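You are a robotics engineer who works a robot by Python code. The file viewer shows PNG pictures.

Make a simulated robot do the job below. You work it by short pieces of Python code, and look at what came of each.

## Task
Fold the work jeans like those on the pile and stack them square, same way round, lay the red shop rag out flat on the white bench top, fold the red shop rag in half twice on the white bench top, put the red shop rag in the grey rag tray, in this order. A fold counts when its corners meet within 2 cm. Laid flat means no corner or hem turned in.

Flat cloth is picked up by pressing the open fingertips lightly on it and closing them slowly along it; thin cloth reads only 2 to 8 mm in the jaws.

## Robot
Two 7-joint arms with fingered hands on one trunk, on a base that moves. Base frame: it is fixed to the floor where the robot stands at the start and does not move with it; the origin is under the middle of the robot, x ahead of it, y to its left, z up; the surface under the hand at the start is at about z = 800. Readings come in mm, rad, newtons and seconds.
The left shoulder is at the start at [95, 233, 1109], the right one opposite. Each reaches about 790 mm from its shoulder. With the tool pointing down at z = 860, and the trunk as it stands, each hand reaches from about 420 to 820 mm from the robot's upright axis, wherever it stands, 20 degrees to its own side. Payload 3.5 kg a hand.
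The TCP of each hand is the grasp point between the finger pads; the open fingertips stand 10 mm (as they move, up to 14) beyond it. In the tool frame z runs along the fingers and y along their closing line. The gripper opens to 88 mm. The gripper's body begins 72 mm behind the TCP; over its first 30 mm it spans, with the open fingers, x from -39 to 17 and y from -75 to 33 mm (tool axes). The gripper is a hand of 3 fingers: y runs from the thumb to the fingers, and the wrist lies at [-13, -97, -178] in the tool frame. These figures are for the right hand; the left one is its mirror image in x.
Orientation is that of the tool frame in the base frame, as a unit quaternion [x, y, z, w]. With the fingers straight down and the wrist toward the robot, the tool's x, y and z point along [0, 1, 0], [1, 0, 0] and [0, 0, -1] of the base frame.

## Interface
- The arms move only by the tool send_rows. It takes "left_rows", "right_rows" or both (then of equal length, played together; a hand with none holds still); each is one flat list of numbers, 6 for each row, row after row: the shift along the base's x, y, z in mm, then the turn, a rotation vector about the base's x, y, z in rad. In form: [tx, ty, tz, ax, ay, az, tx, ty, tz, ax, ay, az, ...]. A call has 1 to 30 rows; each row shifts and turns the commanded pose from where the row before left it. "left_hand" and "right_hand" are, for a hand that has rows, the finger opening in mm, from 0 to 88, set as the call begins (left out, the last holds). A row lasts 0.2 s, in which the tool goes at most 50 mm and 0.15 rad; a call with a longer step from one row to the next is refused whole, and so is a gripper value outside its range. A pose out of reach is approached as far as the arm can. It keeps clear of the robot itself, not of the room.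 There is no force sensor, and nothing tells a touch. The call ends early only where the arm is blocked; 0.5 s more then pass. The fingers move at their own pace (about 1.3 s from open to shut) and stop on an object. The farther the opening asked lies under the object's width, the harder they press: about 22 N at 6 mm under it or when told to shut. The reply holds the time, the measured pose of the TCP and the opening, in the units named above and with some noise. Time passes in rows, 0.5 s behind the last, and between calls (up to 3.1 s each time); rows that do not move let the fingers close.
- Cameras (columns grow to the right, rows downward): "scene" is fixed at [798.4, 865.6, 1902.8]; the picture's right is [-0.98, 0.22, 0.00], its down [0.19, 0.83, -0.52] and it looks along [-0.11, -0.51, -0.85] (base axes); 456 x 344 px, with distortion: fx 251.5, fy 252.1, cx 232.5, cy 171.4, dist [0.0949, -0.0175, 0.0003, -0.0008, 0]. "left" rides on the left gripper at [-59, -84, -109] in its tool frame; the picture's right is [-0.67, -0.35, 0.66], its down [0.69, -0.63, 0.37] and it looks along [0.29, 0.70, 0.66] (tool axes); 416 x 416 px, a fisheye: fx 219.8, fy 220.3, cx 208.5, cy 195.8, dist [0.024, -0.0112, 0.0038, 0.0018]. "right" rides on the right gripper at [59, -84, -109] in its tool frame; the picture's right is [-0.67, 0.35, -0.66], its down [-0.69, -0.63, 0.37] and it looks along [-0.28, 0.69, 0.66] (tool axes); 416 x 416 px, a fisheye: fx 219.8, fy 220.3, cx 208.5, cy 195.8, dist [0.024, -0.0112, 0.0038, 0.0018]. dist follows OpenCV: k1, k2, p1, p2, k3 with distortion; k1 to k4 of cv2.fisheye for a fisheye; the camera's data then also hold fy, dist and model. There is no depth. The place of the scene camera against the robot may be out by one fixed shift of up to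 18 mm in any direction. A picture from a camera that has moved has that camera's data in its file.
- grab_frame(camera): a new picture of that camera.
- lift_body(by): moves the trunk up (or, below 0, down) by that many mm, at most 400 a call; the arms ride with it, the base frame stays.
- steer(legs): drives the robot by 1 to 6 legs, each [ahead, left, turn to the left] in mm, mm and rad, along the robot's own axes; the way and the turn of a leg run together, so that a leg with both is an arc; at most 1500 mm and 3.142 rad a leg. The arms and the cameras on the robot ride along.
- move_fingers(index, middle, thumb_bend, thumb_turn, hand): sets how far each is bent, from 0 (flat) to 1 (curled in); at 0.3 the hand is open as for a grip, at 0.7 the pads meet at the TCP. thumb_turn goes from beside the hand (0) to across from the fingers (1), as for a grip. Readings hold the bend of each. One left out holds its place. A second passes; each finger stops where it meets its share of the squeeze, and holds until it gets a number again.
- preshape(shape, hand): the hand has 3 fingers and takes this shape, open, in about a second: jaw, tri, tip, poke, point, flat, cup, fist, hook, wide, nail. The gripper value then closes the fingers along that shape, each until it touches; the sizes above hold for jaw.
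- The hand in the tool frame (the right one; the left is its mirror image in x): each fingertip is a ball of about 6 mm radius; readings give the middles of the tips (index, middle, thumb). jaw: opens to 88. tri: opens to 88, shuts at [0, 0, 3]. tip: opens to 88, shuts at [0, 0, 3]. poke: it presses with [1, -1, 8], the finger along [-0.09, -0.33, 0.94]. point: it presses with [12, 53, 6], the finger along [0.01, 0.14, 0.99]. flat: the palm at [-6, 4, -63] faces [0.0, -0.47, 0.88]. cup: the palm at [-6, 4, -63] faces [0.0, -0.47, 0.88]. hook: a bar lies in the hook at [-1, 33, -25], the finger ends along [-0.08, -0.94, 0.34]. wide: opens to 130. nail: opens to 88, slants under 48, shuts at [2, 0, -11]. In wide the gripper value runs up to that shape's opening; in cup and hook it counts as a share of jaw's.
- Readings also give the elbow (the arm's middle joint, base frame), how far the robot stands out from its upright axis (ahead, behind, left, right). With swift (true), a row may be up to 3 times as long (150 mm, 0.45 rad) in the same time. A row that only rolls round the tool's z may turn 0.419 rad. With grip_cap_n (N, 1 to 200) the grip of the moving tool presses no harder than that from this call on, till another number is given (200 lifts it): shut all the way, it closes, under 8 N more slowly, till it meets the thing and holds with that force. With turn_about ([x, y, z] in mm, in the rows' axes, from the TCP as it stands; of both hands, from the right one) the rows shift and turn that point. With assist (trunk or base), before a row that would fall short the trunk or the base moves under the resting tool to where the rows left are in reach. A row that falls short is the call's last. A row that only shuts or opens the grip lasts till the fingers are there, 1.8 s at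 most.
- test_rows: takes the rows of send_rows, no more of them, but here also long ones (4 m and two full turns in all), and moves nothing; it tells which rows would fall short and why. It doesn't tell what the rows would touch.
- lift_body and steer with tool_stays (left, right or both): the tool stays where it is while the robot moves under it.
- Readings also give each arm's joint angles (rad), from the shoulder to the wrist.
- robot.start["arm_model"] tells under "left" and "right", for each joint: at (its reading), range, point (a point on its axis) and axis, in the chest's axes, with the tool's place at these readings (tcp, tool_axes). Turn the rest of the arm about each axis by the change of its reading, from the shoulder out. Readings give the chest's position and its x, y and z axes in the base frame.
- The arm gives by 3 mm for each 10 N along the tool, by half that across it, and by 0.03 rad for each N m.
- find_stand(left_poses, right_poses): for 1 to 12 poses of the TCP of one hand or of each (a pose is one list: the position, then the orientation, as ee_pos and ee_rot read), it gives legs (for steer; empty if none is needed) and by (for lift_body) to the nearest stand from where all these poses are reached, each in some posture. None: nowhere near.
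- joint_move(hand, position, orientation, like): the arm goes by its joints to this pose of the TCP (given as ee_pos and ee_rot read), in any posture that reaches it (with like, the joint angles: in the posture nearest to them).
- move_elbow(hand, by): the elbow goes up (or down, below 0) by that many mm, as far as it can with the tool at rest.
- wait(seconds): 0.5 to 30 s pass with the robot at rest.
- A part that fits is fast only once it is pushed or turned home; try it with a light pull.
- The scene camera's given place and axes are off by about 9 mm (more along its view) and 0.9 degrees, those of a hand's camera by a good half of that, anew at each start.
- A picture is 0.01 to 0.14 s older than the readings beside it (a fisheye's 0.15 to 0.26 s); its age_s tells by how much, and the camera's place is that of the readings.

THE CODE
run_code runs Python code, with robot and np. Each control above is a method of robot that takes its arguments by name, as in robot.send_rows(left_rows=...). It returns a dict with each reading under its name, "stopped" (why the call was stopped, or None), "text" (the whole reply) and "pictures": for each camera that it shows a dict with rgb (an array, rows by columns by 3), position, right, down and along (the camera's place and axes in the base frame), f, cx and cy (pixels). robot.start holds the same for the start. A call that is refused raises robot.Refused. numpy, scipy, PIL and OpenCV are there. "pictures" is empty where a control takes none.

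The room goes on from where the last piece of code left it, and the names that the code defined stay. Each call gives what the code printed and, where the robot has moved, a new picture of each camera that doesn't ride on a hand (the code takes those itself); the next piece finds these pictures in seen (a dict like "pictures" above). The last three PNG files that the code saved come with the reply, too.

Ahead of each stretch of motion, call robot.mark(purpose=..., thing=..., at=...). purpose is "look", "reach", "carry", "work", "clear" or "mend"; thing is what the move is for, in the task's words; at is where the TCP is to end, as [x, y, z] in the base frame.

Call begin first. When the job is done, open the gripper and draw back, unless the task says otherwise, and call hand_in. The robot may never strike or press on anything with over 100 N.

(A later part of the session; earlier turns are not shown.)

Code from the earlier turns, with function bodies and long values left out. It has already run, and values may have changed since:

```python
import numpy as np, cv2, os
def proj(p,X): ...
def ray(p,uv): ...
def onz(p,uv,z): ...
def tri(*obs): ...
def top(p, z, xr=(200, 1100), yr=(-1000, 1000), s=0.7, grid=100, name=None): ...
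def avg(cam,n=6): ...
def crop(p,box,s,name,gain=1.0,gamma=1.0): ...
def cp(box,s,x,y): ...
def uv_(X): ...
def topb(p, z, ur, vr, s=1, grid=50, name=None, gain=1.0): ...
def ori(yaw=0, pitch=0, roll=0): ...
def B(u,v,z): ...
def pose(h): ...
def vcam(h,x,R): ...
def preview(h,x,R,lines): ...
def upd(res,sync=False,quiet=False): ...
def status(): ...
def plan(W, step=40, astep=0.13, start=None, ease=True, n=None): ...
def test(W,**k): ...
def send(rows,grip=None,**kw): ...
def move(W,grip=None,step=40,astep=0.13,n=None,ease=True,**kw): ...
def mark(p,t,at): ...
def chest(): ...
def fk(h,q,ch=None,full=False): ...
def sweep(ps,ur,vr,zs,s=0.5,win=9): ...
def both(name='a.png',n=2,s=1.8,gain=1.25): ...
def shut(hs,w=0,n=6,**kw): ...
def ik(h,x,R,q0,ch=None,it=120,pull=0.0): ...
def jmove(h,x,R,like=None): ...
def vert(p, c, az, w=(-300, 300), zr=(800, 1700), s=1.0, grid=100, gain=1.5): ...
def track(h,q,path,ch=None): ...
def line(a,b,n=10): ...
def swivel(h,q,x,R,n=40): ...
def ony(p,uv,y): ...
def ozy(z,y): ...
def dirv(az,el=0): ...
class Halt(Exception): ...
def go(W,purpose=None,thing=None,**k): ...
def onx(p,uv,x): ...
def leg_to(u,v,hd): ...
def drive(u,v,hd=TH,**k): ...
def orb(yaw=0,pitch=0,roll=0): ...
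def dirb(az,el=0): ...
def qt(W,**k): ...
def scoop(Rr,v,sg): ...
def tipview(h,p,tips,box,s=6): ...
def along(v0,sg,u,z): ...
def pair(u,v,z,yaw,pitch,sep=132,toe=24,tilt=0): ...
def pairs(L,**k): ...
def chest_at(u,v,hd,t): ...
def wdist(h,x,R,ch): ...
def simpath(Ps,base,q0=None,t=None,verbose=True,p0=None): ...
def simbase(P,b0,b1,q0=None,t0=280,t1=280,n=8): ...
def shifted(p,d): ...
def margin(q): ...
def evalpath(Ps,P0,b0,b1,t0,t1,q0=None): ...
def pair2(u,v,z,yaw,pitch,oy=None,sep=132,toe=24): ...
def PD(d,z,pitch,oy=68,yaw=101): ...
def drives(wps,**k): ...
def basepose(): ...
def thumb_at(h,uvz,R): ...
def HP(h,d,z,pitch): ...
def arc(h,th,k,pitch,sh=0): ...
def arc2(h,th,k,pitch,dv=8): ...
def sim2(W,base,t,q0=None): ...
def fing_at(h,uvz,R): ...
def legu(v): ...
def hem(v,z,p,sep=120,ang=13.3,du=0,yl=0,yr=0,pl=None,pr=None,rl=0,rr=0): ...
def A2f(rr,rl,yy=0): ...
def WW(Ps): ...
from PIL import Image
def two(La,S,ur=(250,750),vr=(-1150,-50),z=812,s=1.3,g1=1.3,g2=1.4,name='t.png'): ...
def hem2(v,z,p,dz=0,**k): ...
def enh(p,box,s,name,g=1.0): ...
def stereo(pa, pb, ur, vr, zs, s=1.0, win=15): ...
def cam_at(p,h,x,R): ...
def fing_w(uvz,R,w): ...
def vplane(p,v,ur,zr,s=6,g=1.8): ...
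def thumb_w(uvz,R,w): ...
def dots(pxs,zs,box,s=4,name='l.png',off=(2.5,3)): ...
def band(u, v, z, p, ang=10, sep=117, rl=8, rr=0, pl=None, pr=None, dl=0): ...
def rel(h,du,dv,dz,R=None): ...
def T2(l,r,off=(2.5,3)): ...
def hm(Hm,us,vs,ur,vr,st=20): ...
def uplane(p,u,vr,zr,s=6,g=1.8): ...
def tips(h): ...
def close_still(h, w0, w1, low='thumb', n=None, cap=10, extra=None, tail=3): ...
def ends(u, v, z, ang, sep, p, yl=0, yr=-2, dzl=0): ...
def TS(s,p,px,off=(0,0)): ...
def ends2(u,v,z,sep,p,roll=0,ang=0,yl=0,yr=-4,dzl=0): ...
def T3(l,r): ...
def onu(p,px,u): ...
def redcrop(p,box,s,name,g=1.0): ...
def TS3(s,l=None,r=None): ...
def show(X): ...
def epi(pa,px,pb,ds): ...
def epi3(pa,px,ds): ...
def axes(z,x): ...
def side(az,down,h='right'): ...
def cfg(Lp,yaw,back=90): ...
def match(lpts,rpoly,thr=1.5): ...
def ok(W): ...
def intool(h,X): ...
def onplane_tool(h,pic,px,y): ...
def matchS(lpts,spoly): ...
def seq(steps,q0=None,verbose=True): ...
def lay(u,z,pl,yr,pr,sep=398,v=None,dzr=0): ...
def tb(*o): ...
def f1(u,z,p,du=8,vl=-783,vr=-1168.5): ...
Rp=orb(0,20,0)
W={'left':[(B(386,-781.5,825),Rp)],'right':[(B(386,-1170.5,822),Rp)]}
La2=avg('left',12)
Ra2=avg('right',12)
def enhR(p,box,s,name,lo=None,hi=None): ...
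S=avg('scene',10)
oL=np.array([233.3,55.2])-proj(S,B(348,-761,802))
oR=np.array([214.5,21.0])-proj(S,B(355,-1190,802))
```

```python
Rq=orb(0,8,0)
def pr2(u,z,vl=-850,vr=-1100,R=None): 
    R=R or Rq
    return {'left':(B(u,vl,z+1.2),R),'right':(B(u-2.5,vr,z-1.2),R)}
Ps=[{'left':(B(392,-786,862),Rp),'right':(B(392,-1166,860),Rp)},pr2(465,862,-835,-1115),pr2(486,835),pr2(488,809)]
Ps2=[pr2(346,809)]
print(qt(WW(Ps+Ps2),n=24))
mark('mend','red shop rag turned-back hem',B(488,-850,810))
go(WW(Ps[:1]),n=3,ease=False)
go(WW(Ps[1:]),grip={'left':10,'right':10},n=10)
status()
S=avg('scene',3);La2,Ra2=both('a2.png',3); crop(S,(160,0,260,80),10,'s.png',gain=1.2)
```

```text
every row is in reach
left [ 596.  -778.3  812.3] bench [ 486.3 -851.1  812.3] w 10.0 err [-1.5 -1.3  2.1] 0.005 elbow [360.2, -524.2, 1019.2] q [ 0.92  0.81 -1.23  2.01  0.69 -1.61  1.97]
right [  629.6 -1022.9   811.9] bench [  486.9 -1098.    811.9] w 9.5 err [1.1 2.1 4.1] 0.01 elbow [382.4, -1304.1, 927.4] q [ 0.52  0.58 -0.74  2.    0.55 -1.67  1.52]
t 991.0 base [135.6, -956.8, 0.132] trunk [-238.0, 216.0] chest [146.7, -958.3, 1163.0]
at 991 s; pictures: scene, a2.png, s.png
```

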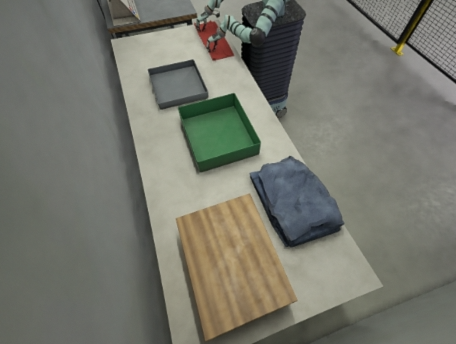

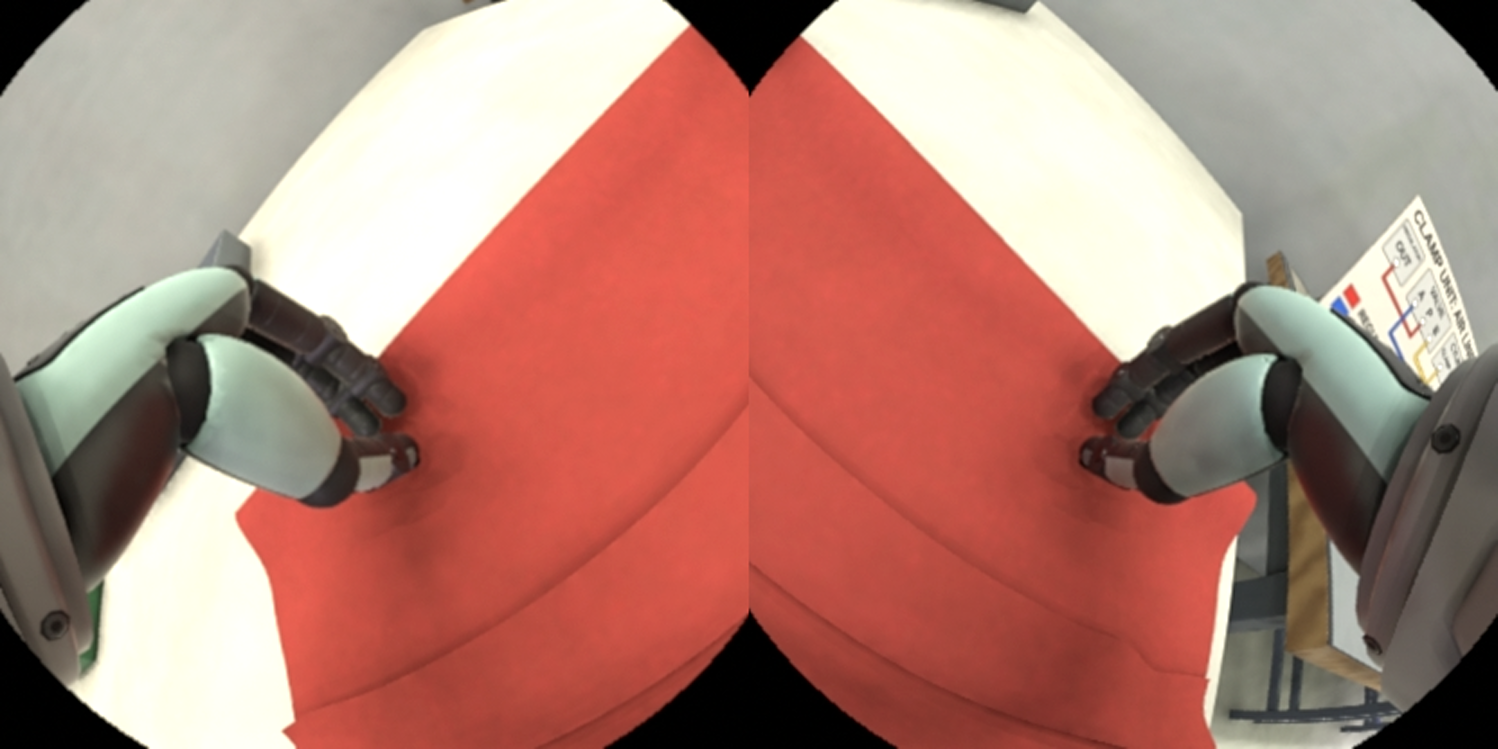

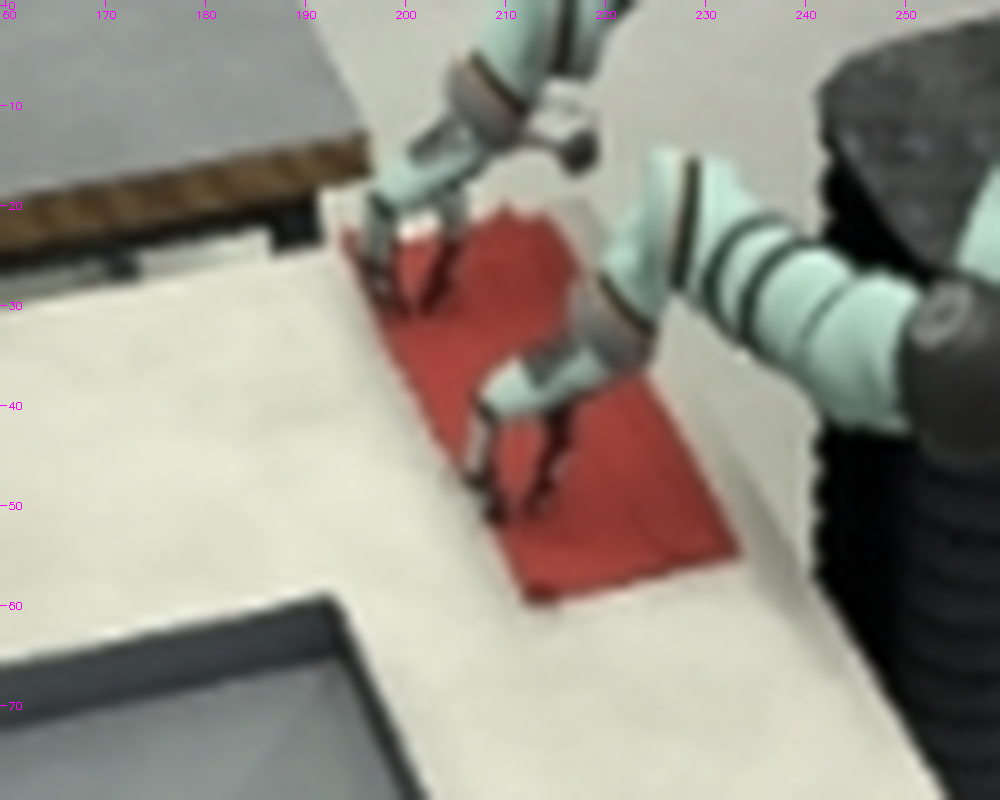

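```python
topb(La2,805,(340,560),(-1020,-720),s=3.3,name='l.png',gain=1.0)
topb(Ra2,805,(340,560),(-1230,-930),s=3.3,name='r.png',gain=1.0)
print(np.round(tips('left')),np.round(tips('right')))
```

```text
[[ 498. -857.  810.]
 [ 497. -842.  811.]
 [ 477. -851.  810.]] [[  498. -1093.   810.]
 [  498. -1107.   811.]
 [  477. -1098.   808.]]
at 991 s; pictures: l.png, r.png
```

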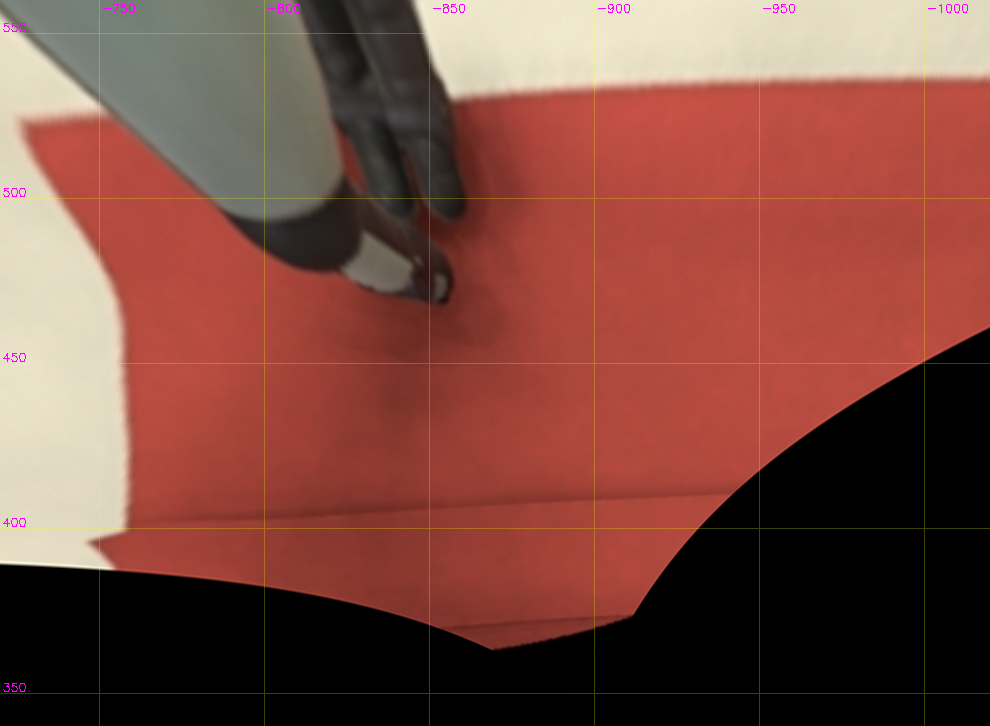

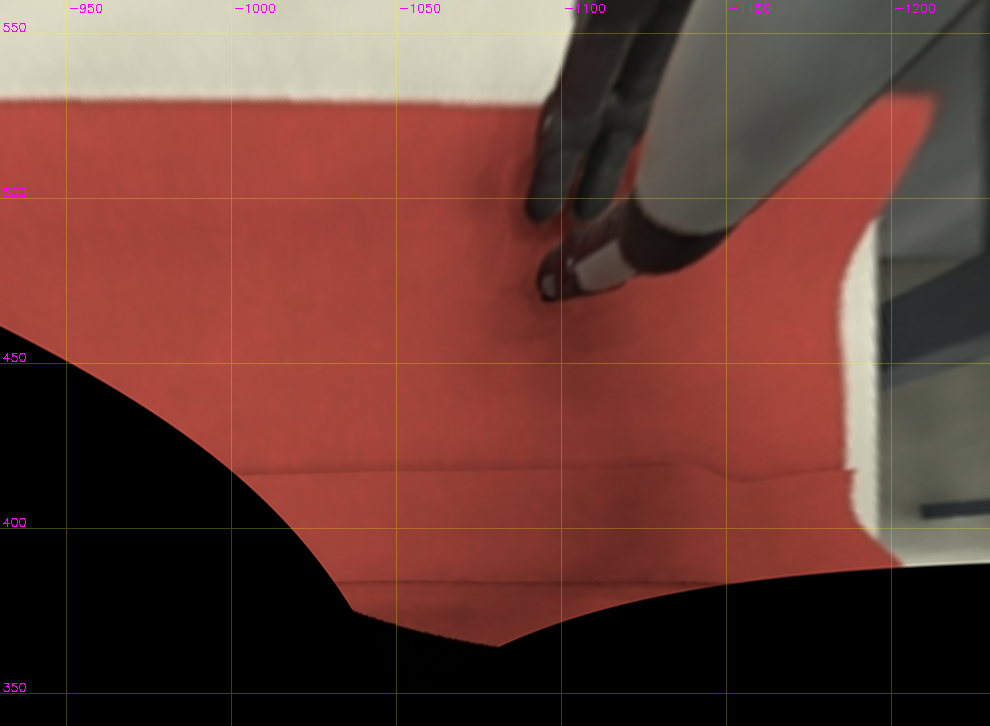

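```python
go(WW([pr2(349,808.5)]),'mend','red shop rag turned-back hem',n=9)
status()
S=avg('scene',3);La2,Ra2=both('a2.png',3); crop(S,(180,0,280,80),10,'s.png',gain=1.2)
```

```text
left [ 460.5 -796.9  811.6] bench [ 349.6 -851.4  811.6] w 11.1 err [ 0.8 -1.3  1.9] 0.004 elbow [291.8, -518.3, 973.2] q [ 0.66  0.8  -1.29  2.4   0.61 -2.06  2.22]
right [  494.2 -1042.5   813.1] bench [  350.1 -1099.3   813.1] w 9.5 err [3.4 1.2 5.8] 0.01 elbow [288.9, -1334.9, 902.2] q [ 0.2   0.61 -0.86  2.4   0.36 -1.9   1.65]
t 993.7 base [135.7, -956.8, 0.132] trunk [-238.0, 216.0] chest [146.6, -959.1, 1161.6]
at 995 s; pictures: scene, a2.png, s.png
```

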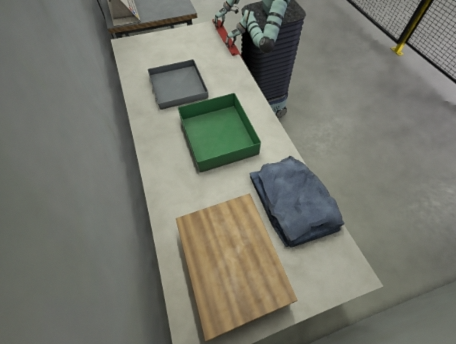

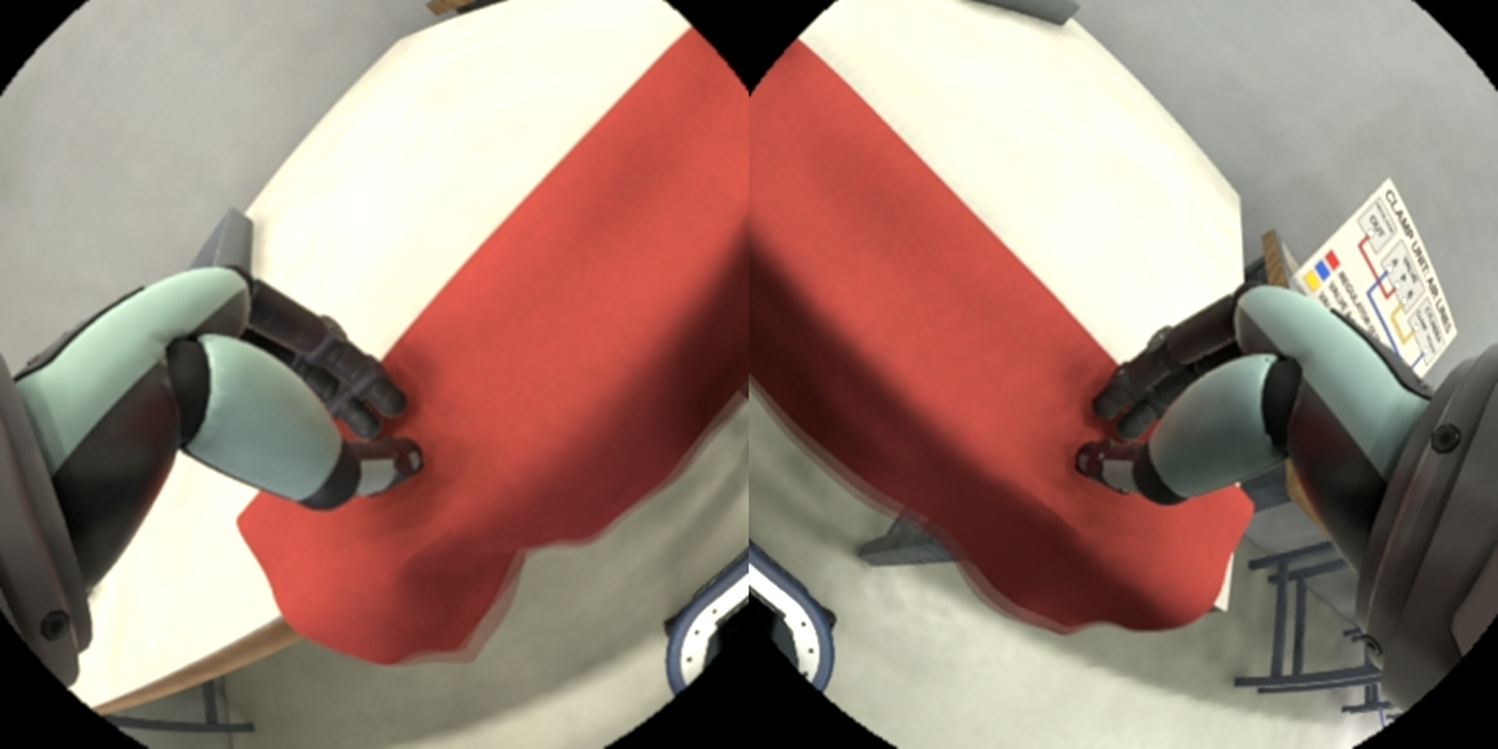

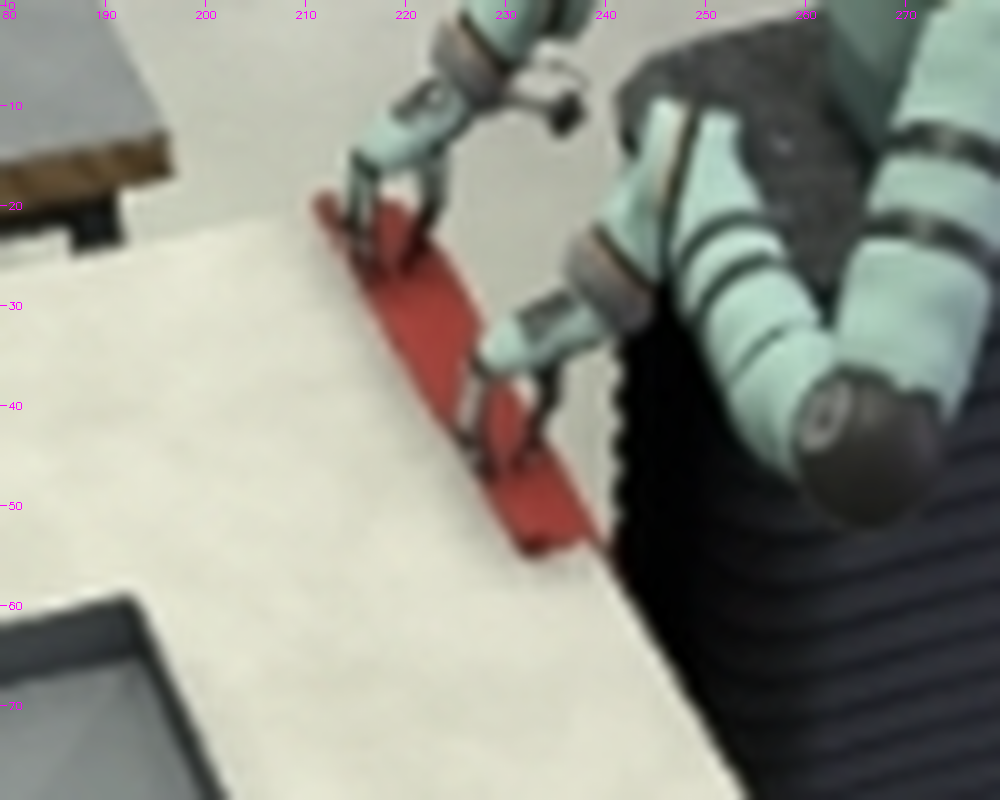

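```python
La2=avg('left',6);Ra2=avg('right',6)
crop(La2,(120,150,416,400),3.4,'l.png',gain=1.9,gamma=0.9); crop(Ra2,(0,150,296,400),3.4,'r.png',gain=2.0,gamma=0.9)
```

```text
at 998 s; pictures: l.png, r.png
```

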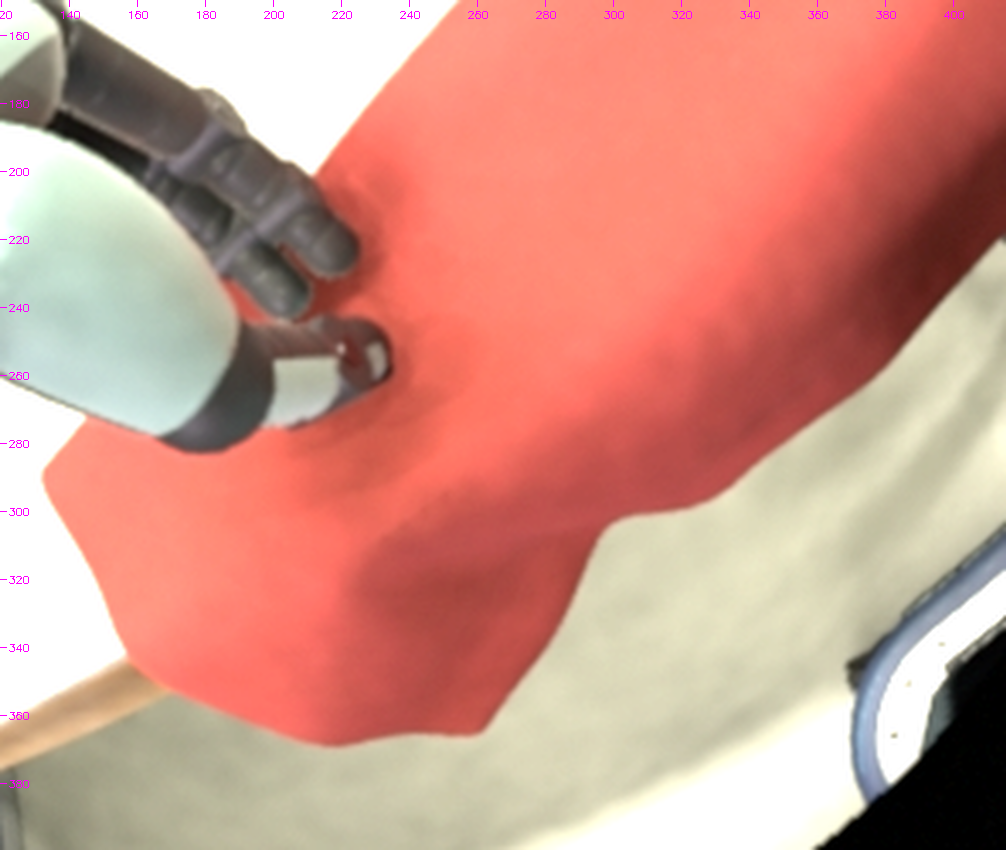

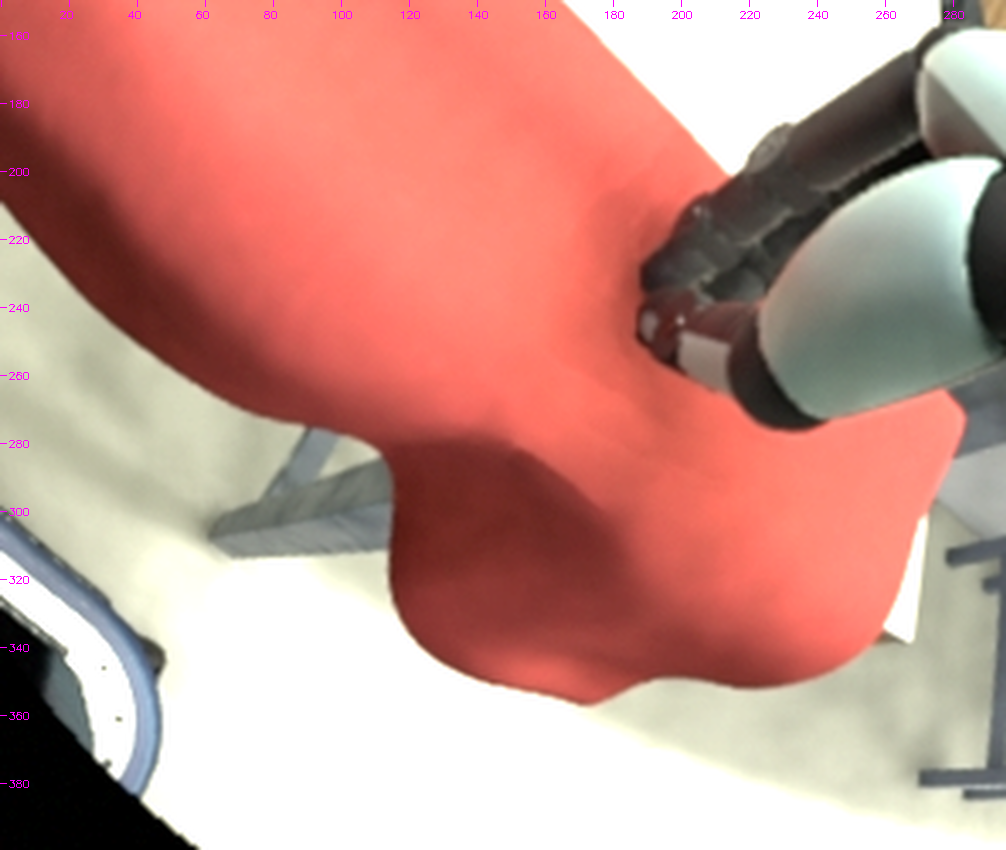

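```python
r=robot.wait(seconds=0.5); upd(r); status(); print(np.round(tips('right')))
go(WW([pr2(540,808.5)]),'mend','red shop rag turned-back hem',n=12)
status()
S=avg('scene',3);La2,Ra2=both('a2.png',3); crop(S,(160,0,260,80),10,'s.png',gain=1.2)
```

```text
left [ 460.4 -797.3  814.3] bench [ 349.4 -851.8  814.3] w 8.9 err [ 0.7 -1.7  4.6] 0.004 elbow [291.8, -518.3, 973.2] q [ 0.66  0.8  -1.29  2.4   0.61 -2.06  2.22]
right [  493.5 -1042.1   809.6] bench [  349.4 -1098.8   809.6] w 4.3 err [2.7 1.6 2.3] 0.006 elbow [288.9, -1334.9, 902.2] q [ 0.2   0.61 -0.86  2.4   0.36 -1.89  1.65]
t 998.7 base [135.7, -956.8, 0.132] trunk [-238.0, 216.0] chest [146.5, -959.3, 1161.6]
[[  355. -1093.   808.]
 [  356. -1108.   808.]
 [  345. -1098.   809.]]
left [ 649.  -771.9  811.7] bench [ 539.7 -851.9  811.7] w 3.9 err [-0.  -1.9  2. ] 0.006 elbow [373.7, -537.6, 1035.1] q [ 1.    0.77 -1.22  1.81  0.71 -1.44  1.85]
right [  680.  -1015.9   810.9] bench [  537.8 -1097.9   810.9] w 4.6 err [-0.   2.2  3.6] 0.003 elbow [409.6, -1289.1, 939.1] q [ 0.64  0.55 -0.73  1.81  0.57 -1.55  1.44]
t 1001.6 base [135.7, -956.8, 0.132] trunk [-238.0, 216.0] chest [146.8, -959.5, 1162.3]
at 1002 s; pictures: scene, a2.png, s.png
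```

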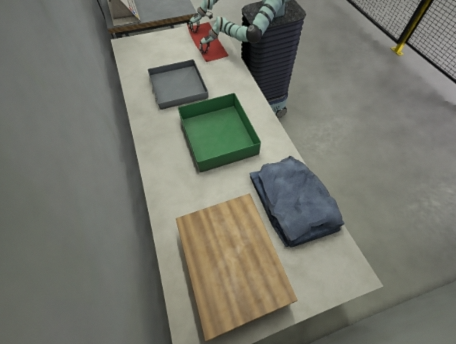

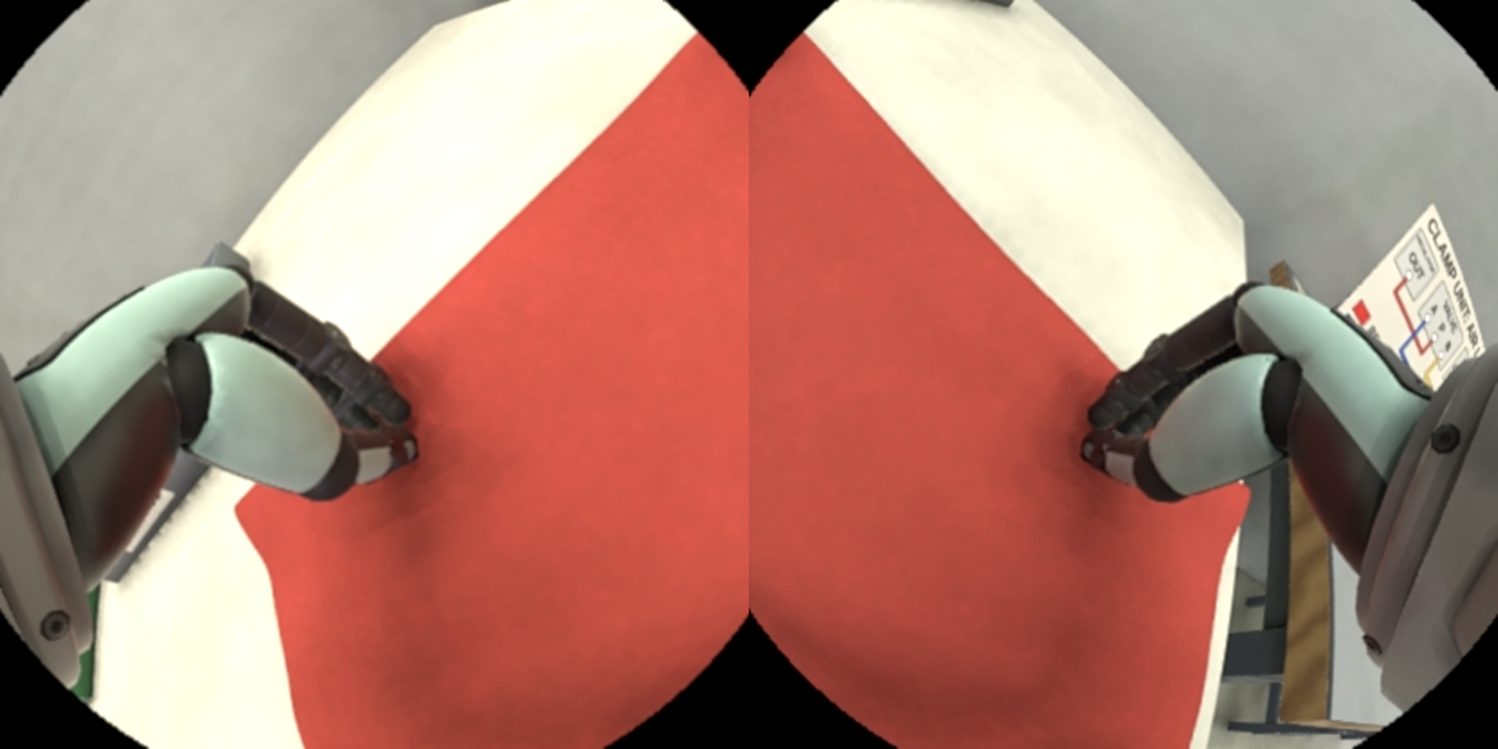

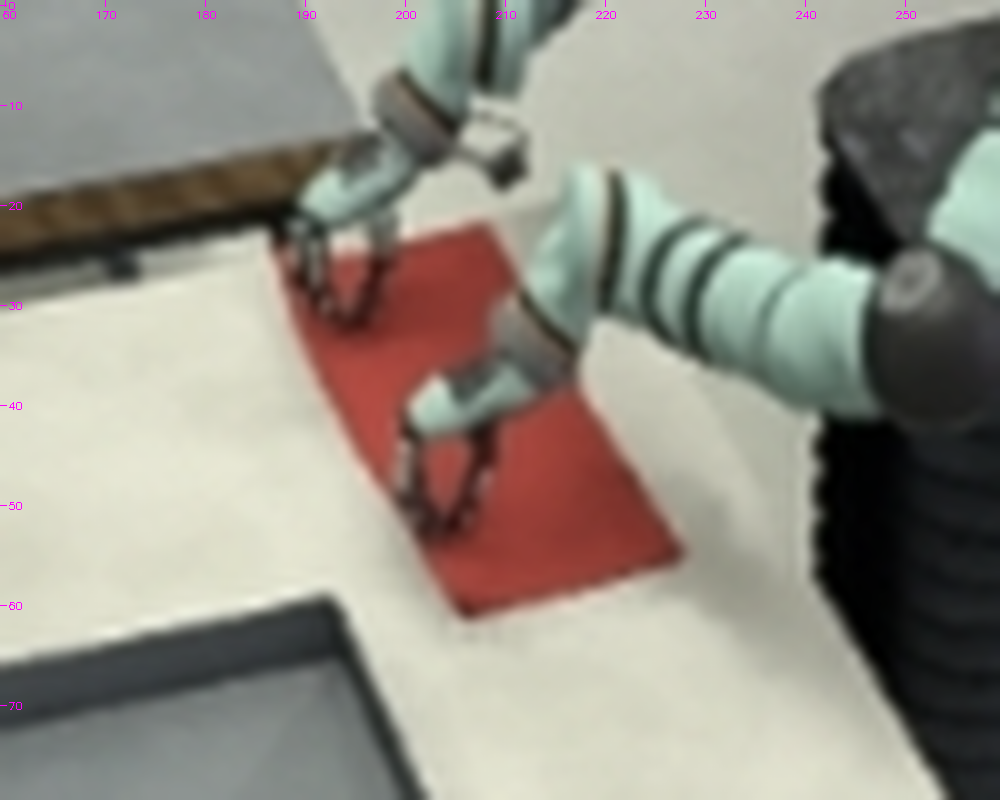

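```python
Ps=[{'left':(B(540,-849,835),Rq),'right':(B(538,-1100,833),Rq)},{'left':(B(470,-790,872),orb(-8,15,0)),'right':(B(470,-1155,870),orb(8,15,0))},{'left':(B(440,-745,865),orb(-15,20,0)),'right':(B(440,-1195,865),orb(15,20,0))}]
print(qt(WW(Ps),n=10))
go(WW(Ps),'look','red shop rag first fold corners',grip={'left':24,'right':24},n=10)
status()
S=avg('scene',3);La2,Ra2=both('a2.png',4); crop(S,(160,0,260,80),10,'s.png',gain=1.2)
```

```text
every row is in reach
left [ 537.2 -679.8  864.2] bench [ 441.3 -745.6  864.2] w 24.8 err [ 1.3 -0.5 -0.8] 0.006 elbow [240.6, -425.3, 1108.9] q [ 0.73  1.38 -1.2   2.35  0.2  -1.03  1.83]
right [  598.5 -1125.2   865.1] bench [  442.3 -1195.2   865.1] w 24.9 err [2.4 0.1 0.1] 0.006 elbow [308.8, -1441.5, 1011.4] q [ 0.21  1.1  -0.54  2.33  0.44 -1.05  1.25]
t 1004.1 base [135.7, -956.8, 0.132] trunk [-238.0, 216.0] chest [149.3, -959.5, 1160.6]
at 1004 s; pictures: scene, a2.png, s.png
```

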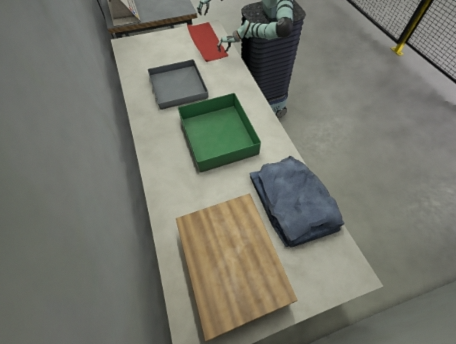

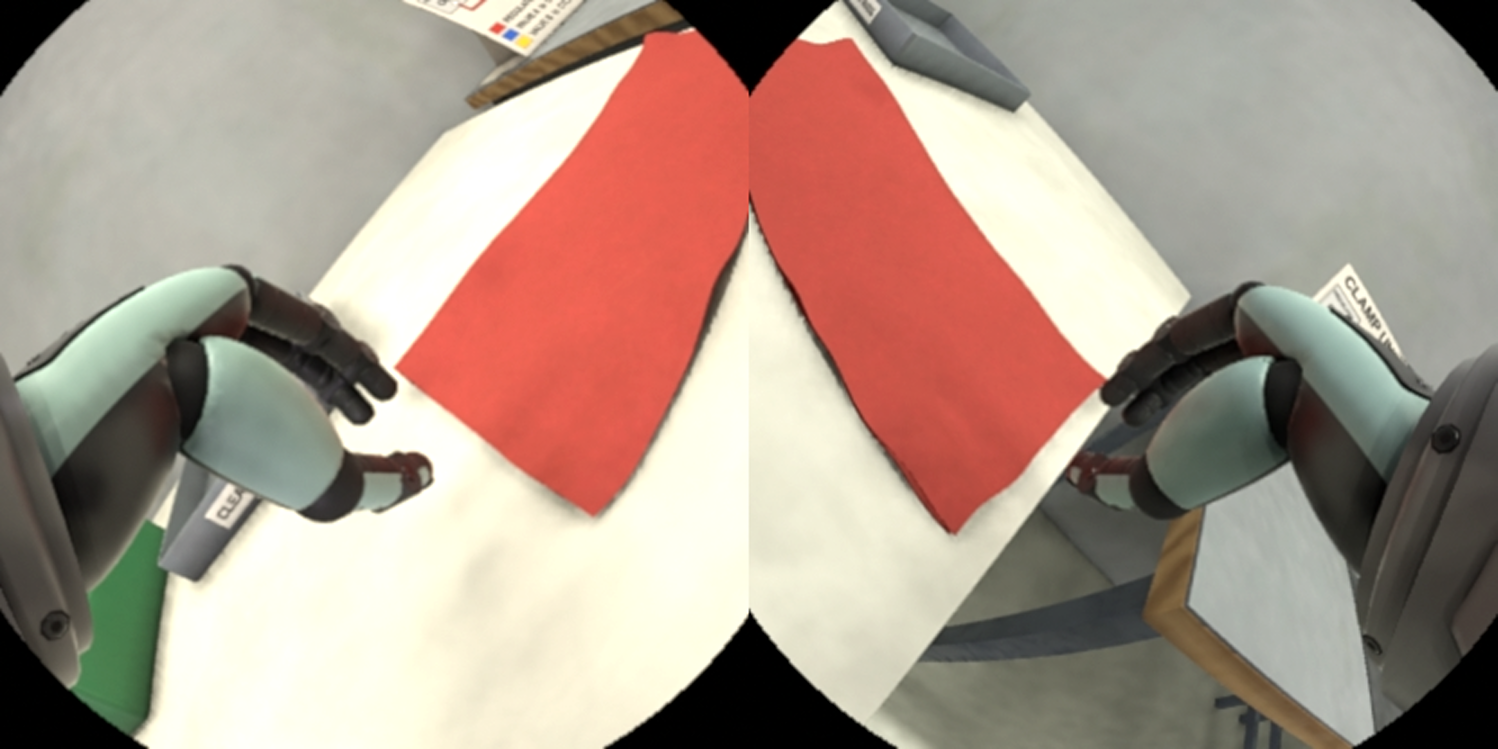

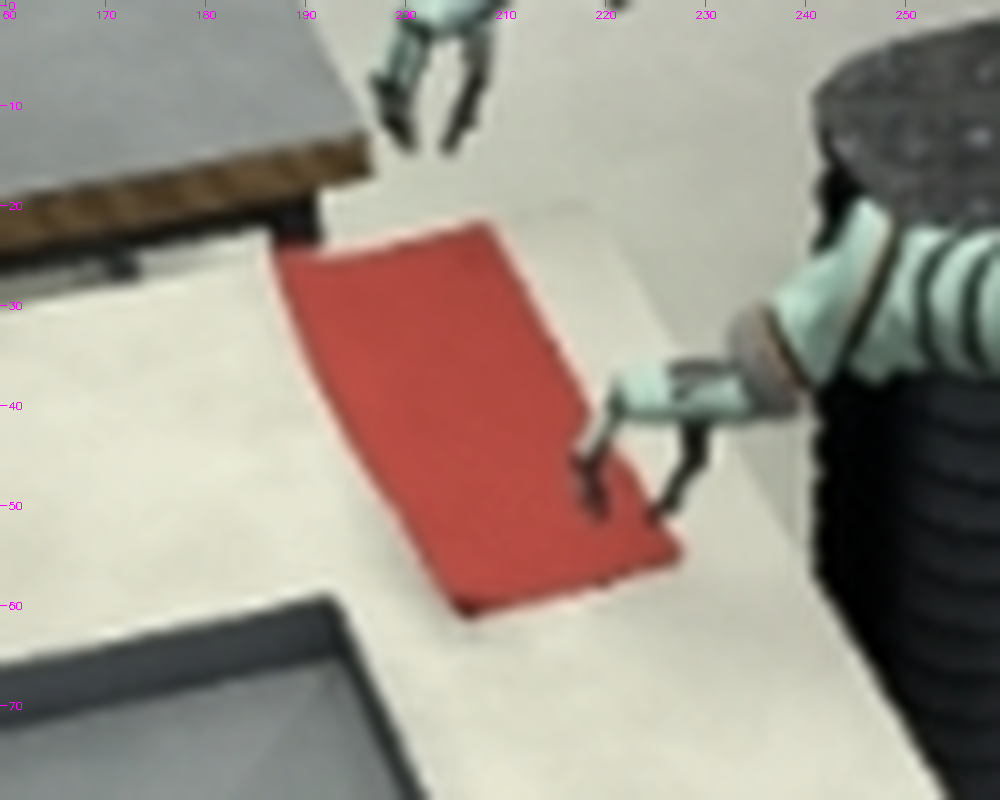

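```python
La2=avg('left',10);Ra2=avg('right',10)
crop(La2,(270,200,390,310),8,'l.png',gain=1.2); crop(Ra2,(50,210,170,320),8,'r.png',gain=1.3)
a=topb(La2,804,(340,620),(-1000,-720),s=2.6,name='t1.png',gain=1.0); b=topb(Ra2,804,(340,620),(-1230,-950),s=2.6,name='t2.png',gain=1.0)
Image.fromarray(np.hstack([np.array(Image.open('t1.png')),np.array(Image.open('t2.png'))])).save('t.png')
crop(La2,(270,200,390,310),8,'l.png',gain=1.2); crop(Ra2,(50,210,170,320),8,'r.png',gain=1.3)
```

```text
at 1004 s; pictures: t.png, l.png, r.png
```

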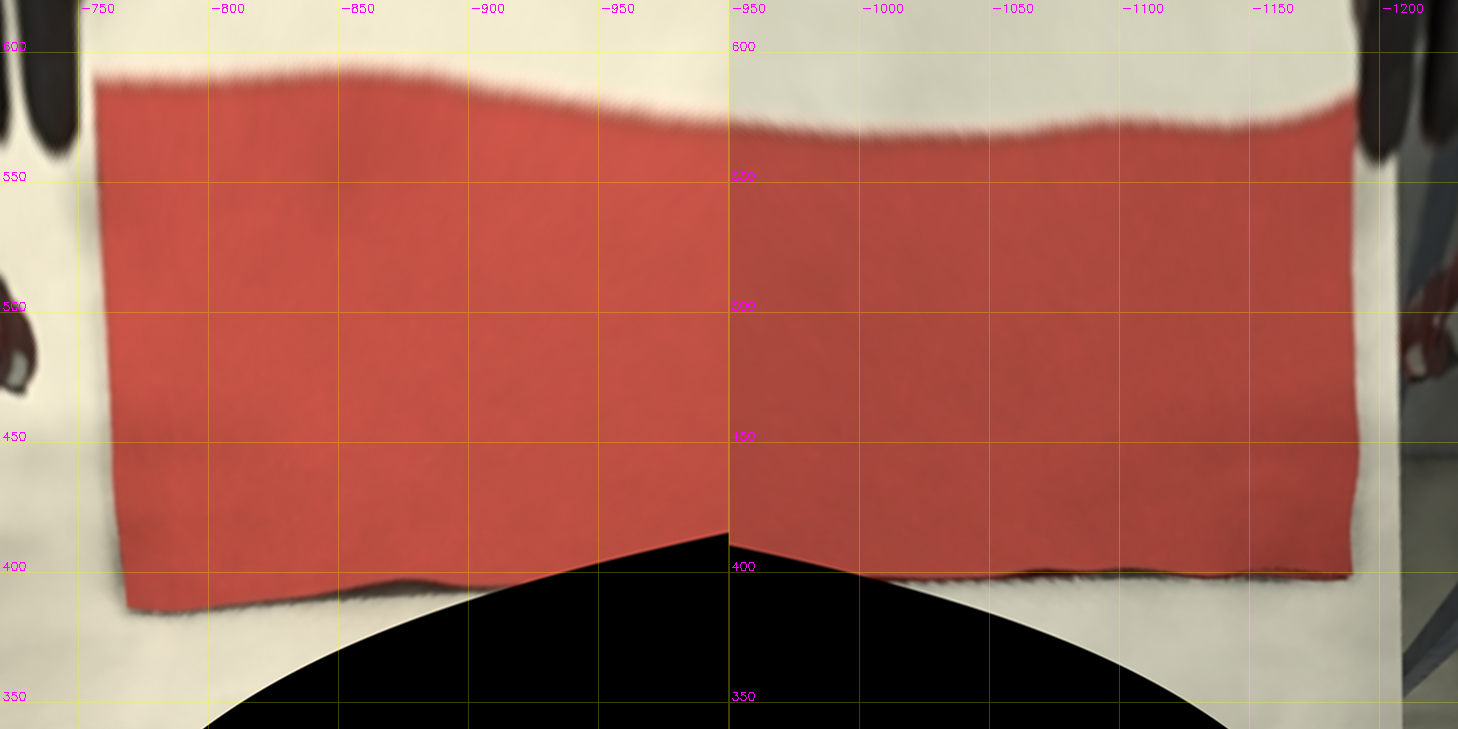

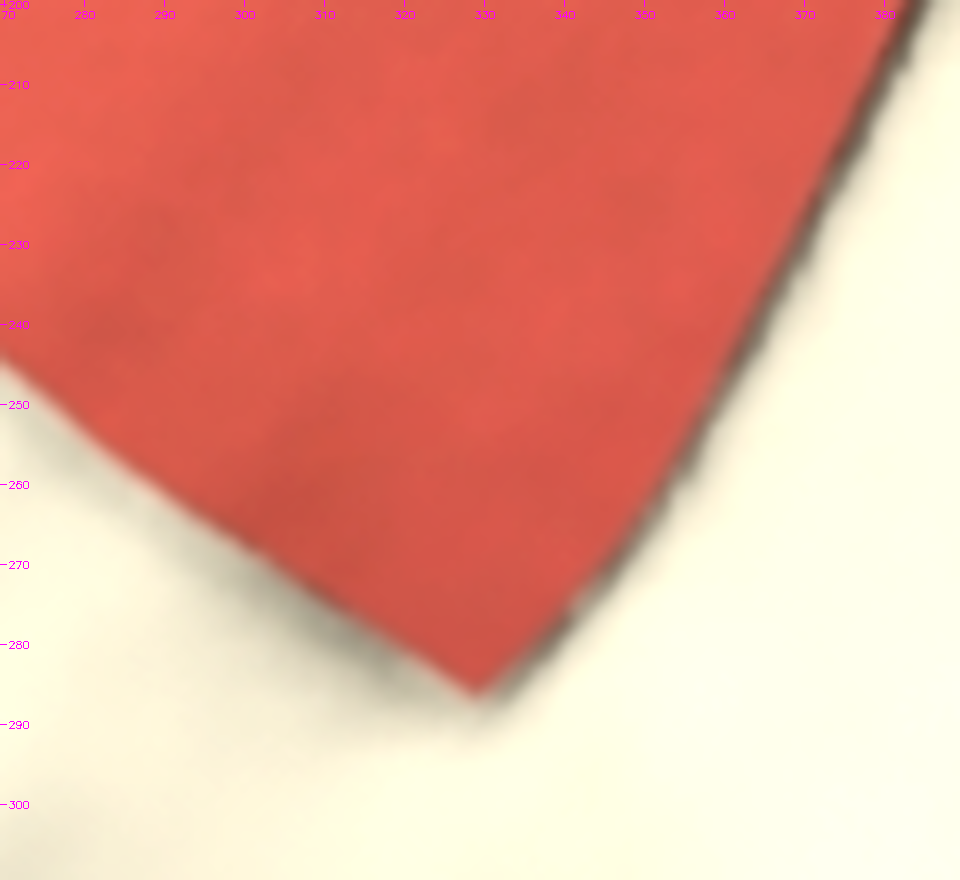

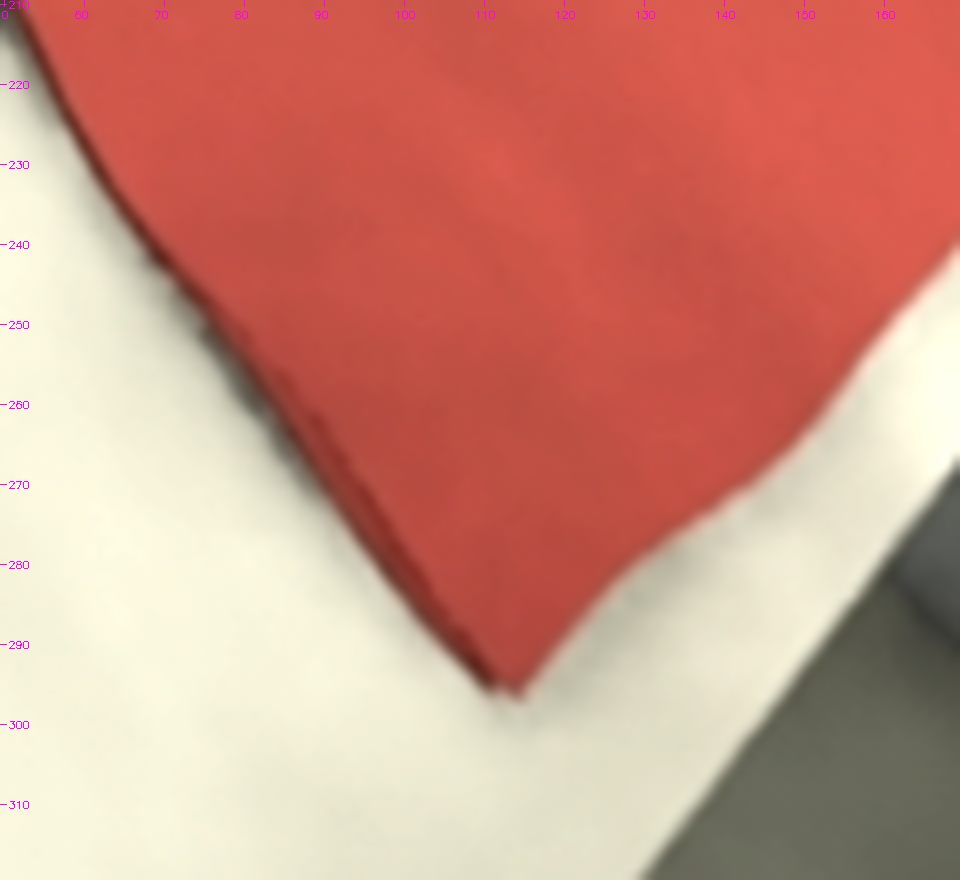

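```python
def rot2(a,z,c0=(482,-977),c1=(493,-966),r=120,yl0=-75,yr0=-22,p=3,frac=1.0):
    s=a/90; c=np.array(c0)*(1-s)+np.array(c1)*s; d=np.array([-np.sin(np.radians(a)),np.cos(np.radians(a))])
    return {'left':(B(*(c+r*d),z+1.2),orb(yl0+a*frac,p,0)),'right':(B(*(c-r*d),z-1.2),orb(yr0+a*frac,p,0))}
for yl0,yr0 in [(-75,-22),(-80,-30),(-65,-20),(-70,-30)]:
    Ps=[rot2(0,850,yl0=yl0,yr0=yr0)]+[rot2(a,808.5,yl0=yl0,yr0=yr0) for a in range(0,91,15)]
    print(yl0,yr0,qt(WW(Ps),n=28))
seq([((6,-966,-0.1),62,P) for P in [rot2(0,850),rot2(0,810),rot2(45,810),rot2(90,810)]]);
```

```text
-75 -22 every row is in reach
-80 -30 every row is in reach
-65 -20 every row is in reach
-70 -30 every row is in reach
(6, -966, -0.1) 62 l [ 482. -857.  851.] [ 1.99  0.75 -2.5   1.74  0.89  0.35  0.64] e 0 0.0 wd 422 elb [ 352. -651. 1268.]
(6, -966, -0.1) 62 r [  482. -1097.   849.] [ 0.54  0.28 -0.54  1.98  0.66 -2.27  1.82] e 0 0.0 wd 366 elb [  205. -1260.   896.]
(6, -966, -0.1) 62 l [ 482. -857.  811.] [ 1.86  0.74 -2.44  1.67  0.9   0.32  0.58] e 0 0.0 wd 438 elb [ 360. -646. 1229.]
(6, -966, -0.1) 62 r [  482. -1097.   809.] [ 0.52  0.34 -0.63  1.91  0.58 -2.1   1.83] e 0 0.0 wd 385 elb [  200. -1277.   897.]
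(6, -966, -0.1) 62 l [ 403. -887.  811.] [ 1.03  0.92 -1.42  2.2   0.68 -1.26  1.61] e 0 0.0 wd 324 elb [ 286. -546. 1054.]
(6, -966, -0.1) 62 r [  572. -1056.   809.] [ 0.85  0.58 -0.82  1.56  0.88 -1.22  0.91] e 0 0.0 wd 460 elb [  282. -1318.   978.]
(6, -966, -0.1) 62 l [ 373. -966.  811.] [ 0.74  0.26 -1.17  1.99  1.   -2.59  2.62] e 0 0.0 wd 369 elb [ 249. -702.  919.]
(6, -966, -0.1) 62 r [ 613. -966.  809.] [ 1.16  0.3  -0.84  0.82  1.69 -1.07 -0.46] e 0 0.0 wd 563 elb [  341. -1214.  1026.]
at 1004 s; pictures: scene
```

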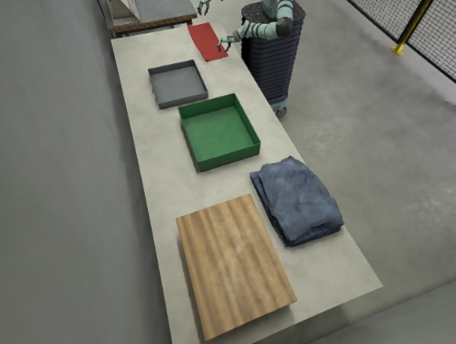

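```python
kw=dict(yl0=-72,yr0=-22,p=0)
go(WW([rot2(0,848,**kw),rot2(0,808.5,**kw)]),'reach','red shop rag',grip={'left':8,'right':8},n=12)
status()
go(WW([rot2(a,808.5,**kw) for a in range(15,91,15)]),'work','red shop rag, turn for the second fold',n=17)
status()
S=avg('scene',3);La2,Ra2=both('a2.png',3); crop(S,(160,0,260,80),10,'s.png',gain=1.2)
```

```text
left [ 592.7 -783.6  810.7] bench [ 482.4 -855.9  810.7] w 7.4 err [0.2 1.1 1. ] 0.002 elbow [446.9, -601.7, 1237.8] q [ 1.88  0.72 -2.45  1.7   1.03  0.24  0.55]
right [  627.1 -1020.6   811.4] bench [  484.7 -1095.4   811.4] w 7.6 err [2.5 1.9 4.1] 0.005 elbow [374.8, -1235.6, 899.0] q [ 0.52  0.32 -0.61  1.9   0.65 -2.15  1.85]
t 1007.0 base [135.7, -956.8, 0.132] trunk [-238.0, 216.0] chest [147.1, -958.9, 1161.8]
left [ 500.6 -907.6  809.7] bench [ 374.5 -966.5  809.7] w 11.8 err [ 1.5 -0.3  0. ] 0.008 elbow [383.1, -652.5, 959.5] q [ 0.92  0.33 -1.29  2.    1.27 -2.6   2.9 ]
right [ 740.5 -873.   809.8] bench [ 616.9 -964.3  809.8] w 9.3 err [3.6 2.2 2.5] 0.007 elbow [501.5, -1146.1, 1024.9] q [ 1.16  0.25 -0.77  0.81  1.58 -1.15 -0.39]
t 1010.9 base [135.7, -956.8, 0.132] trunk [-238.0, 216.0] chest [148.5, -958.3, 1162.1]
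at 1012 s; pictures: scene, a2.png, s.png
```

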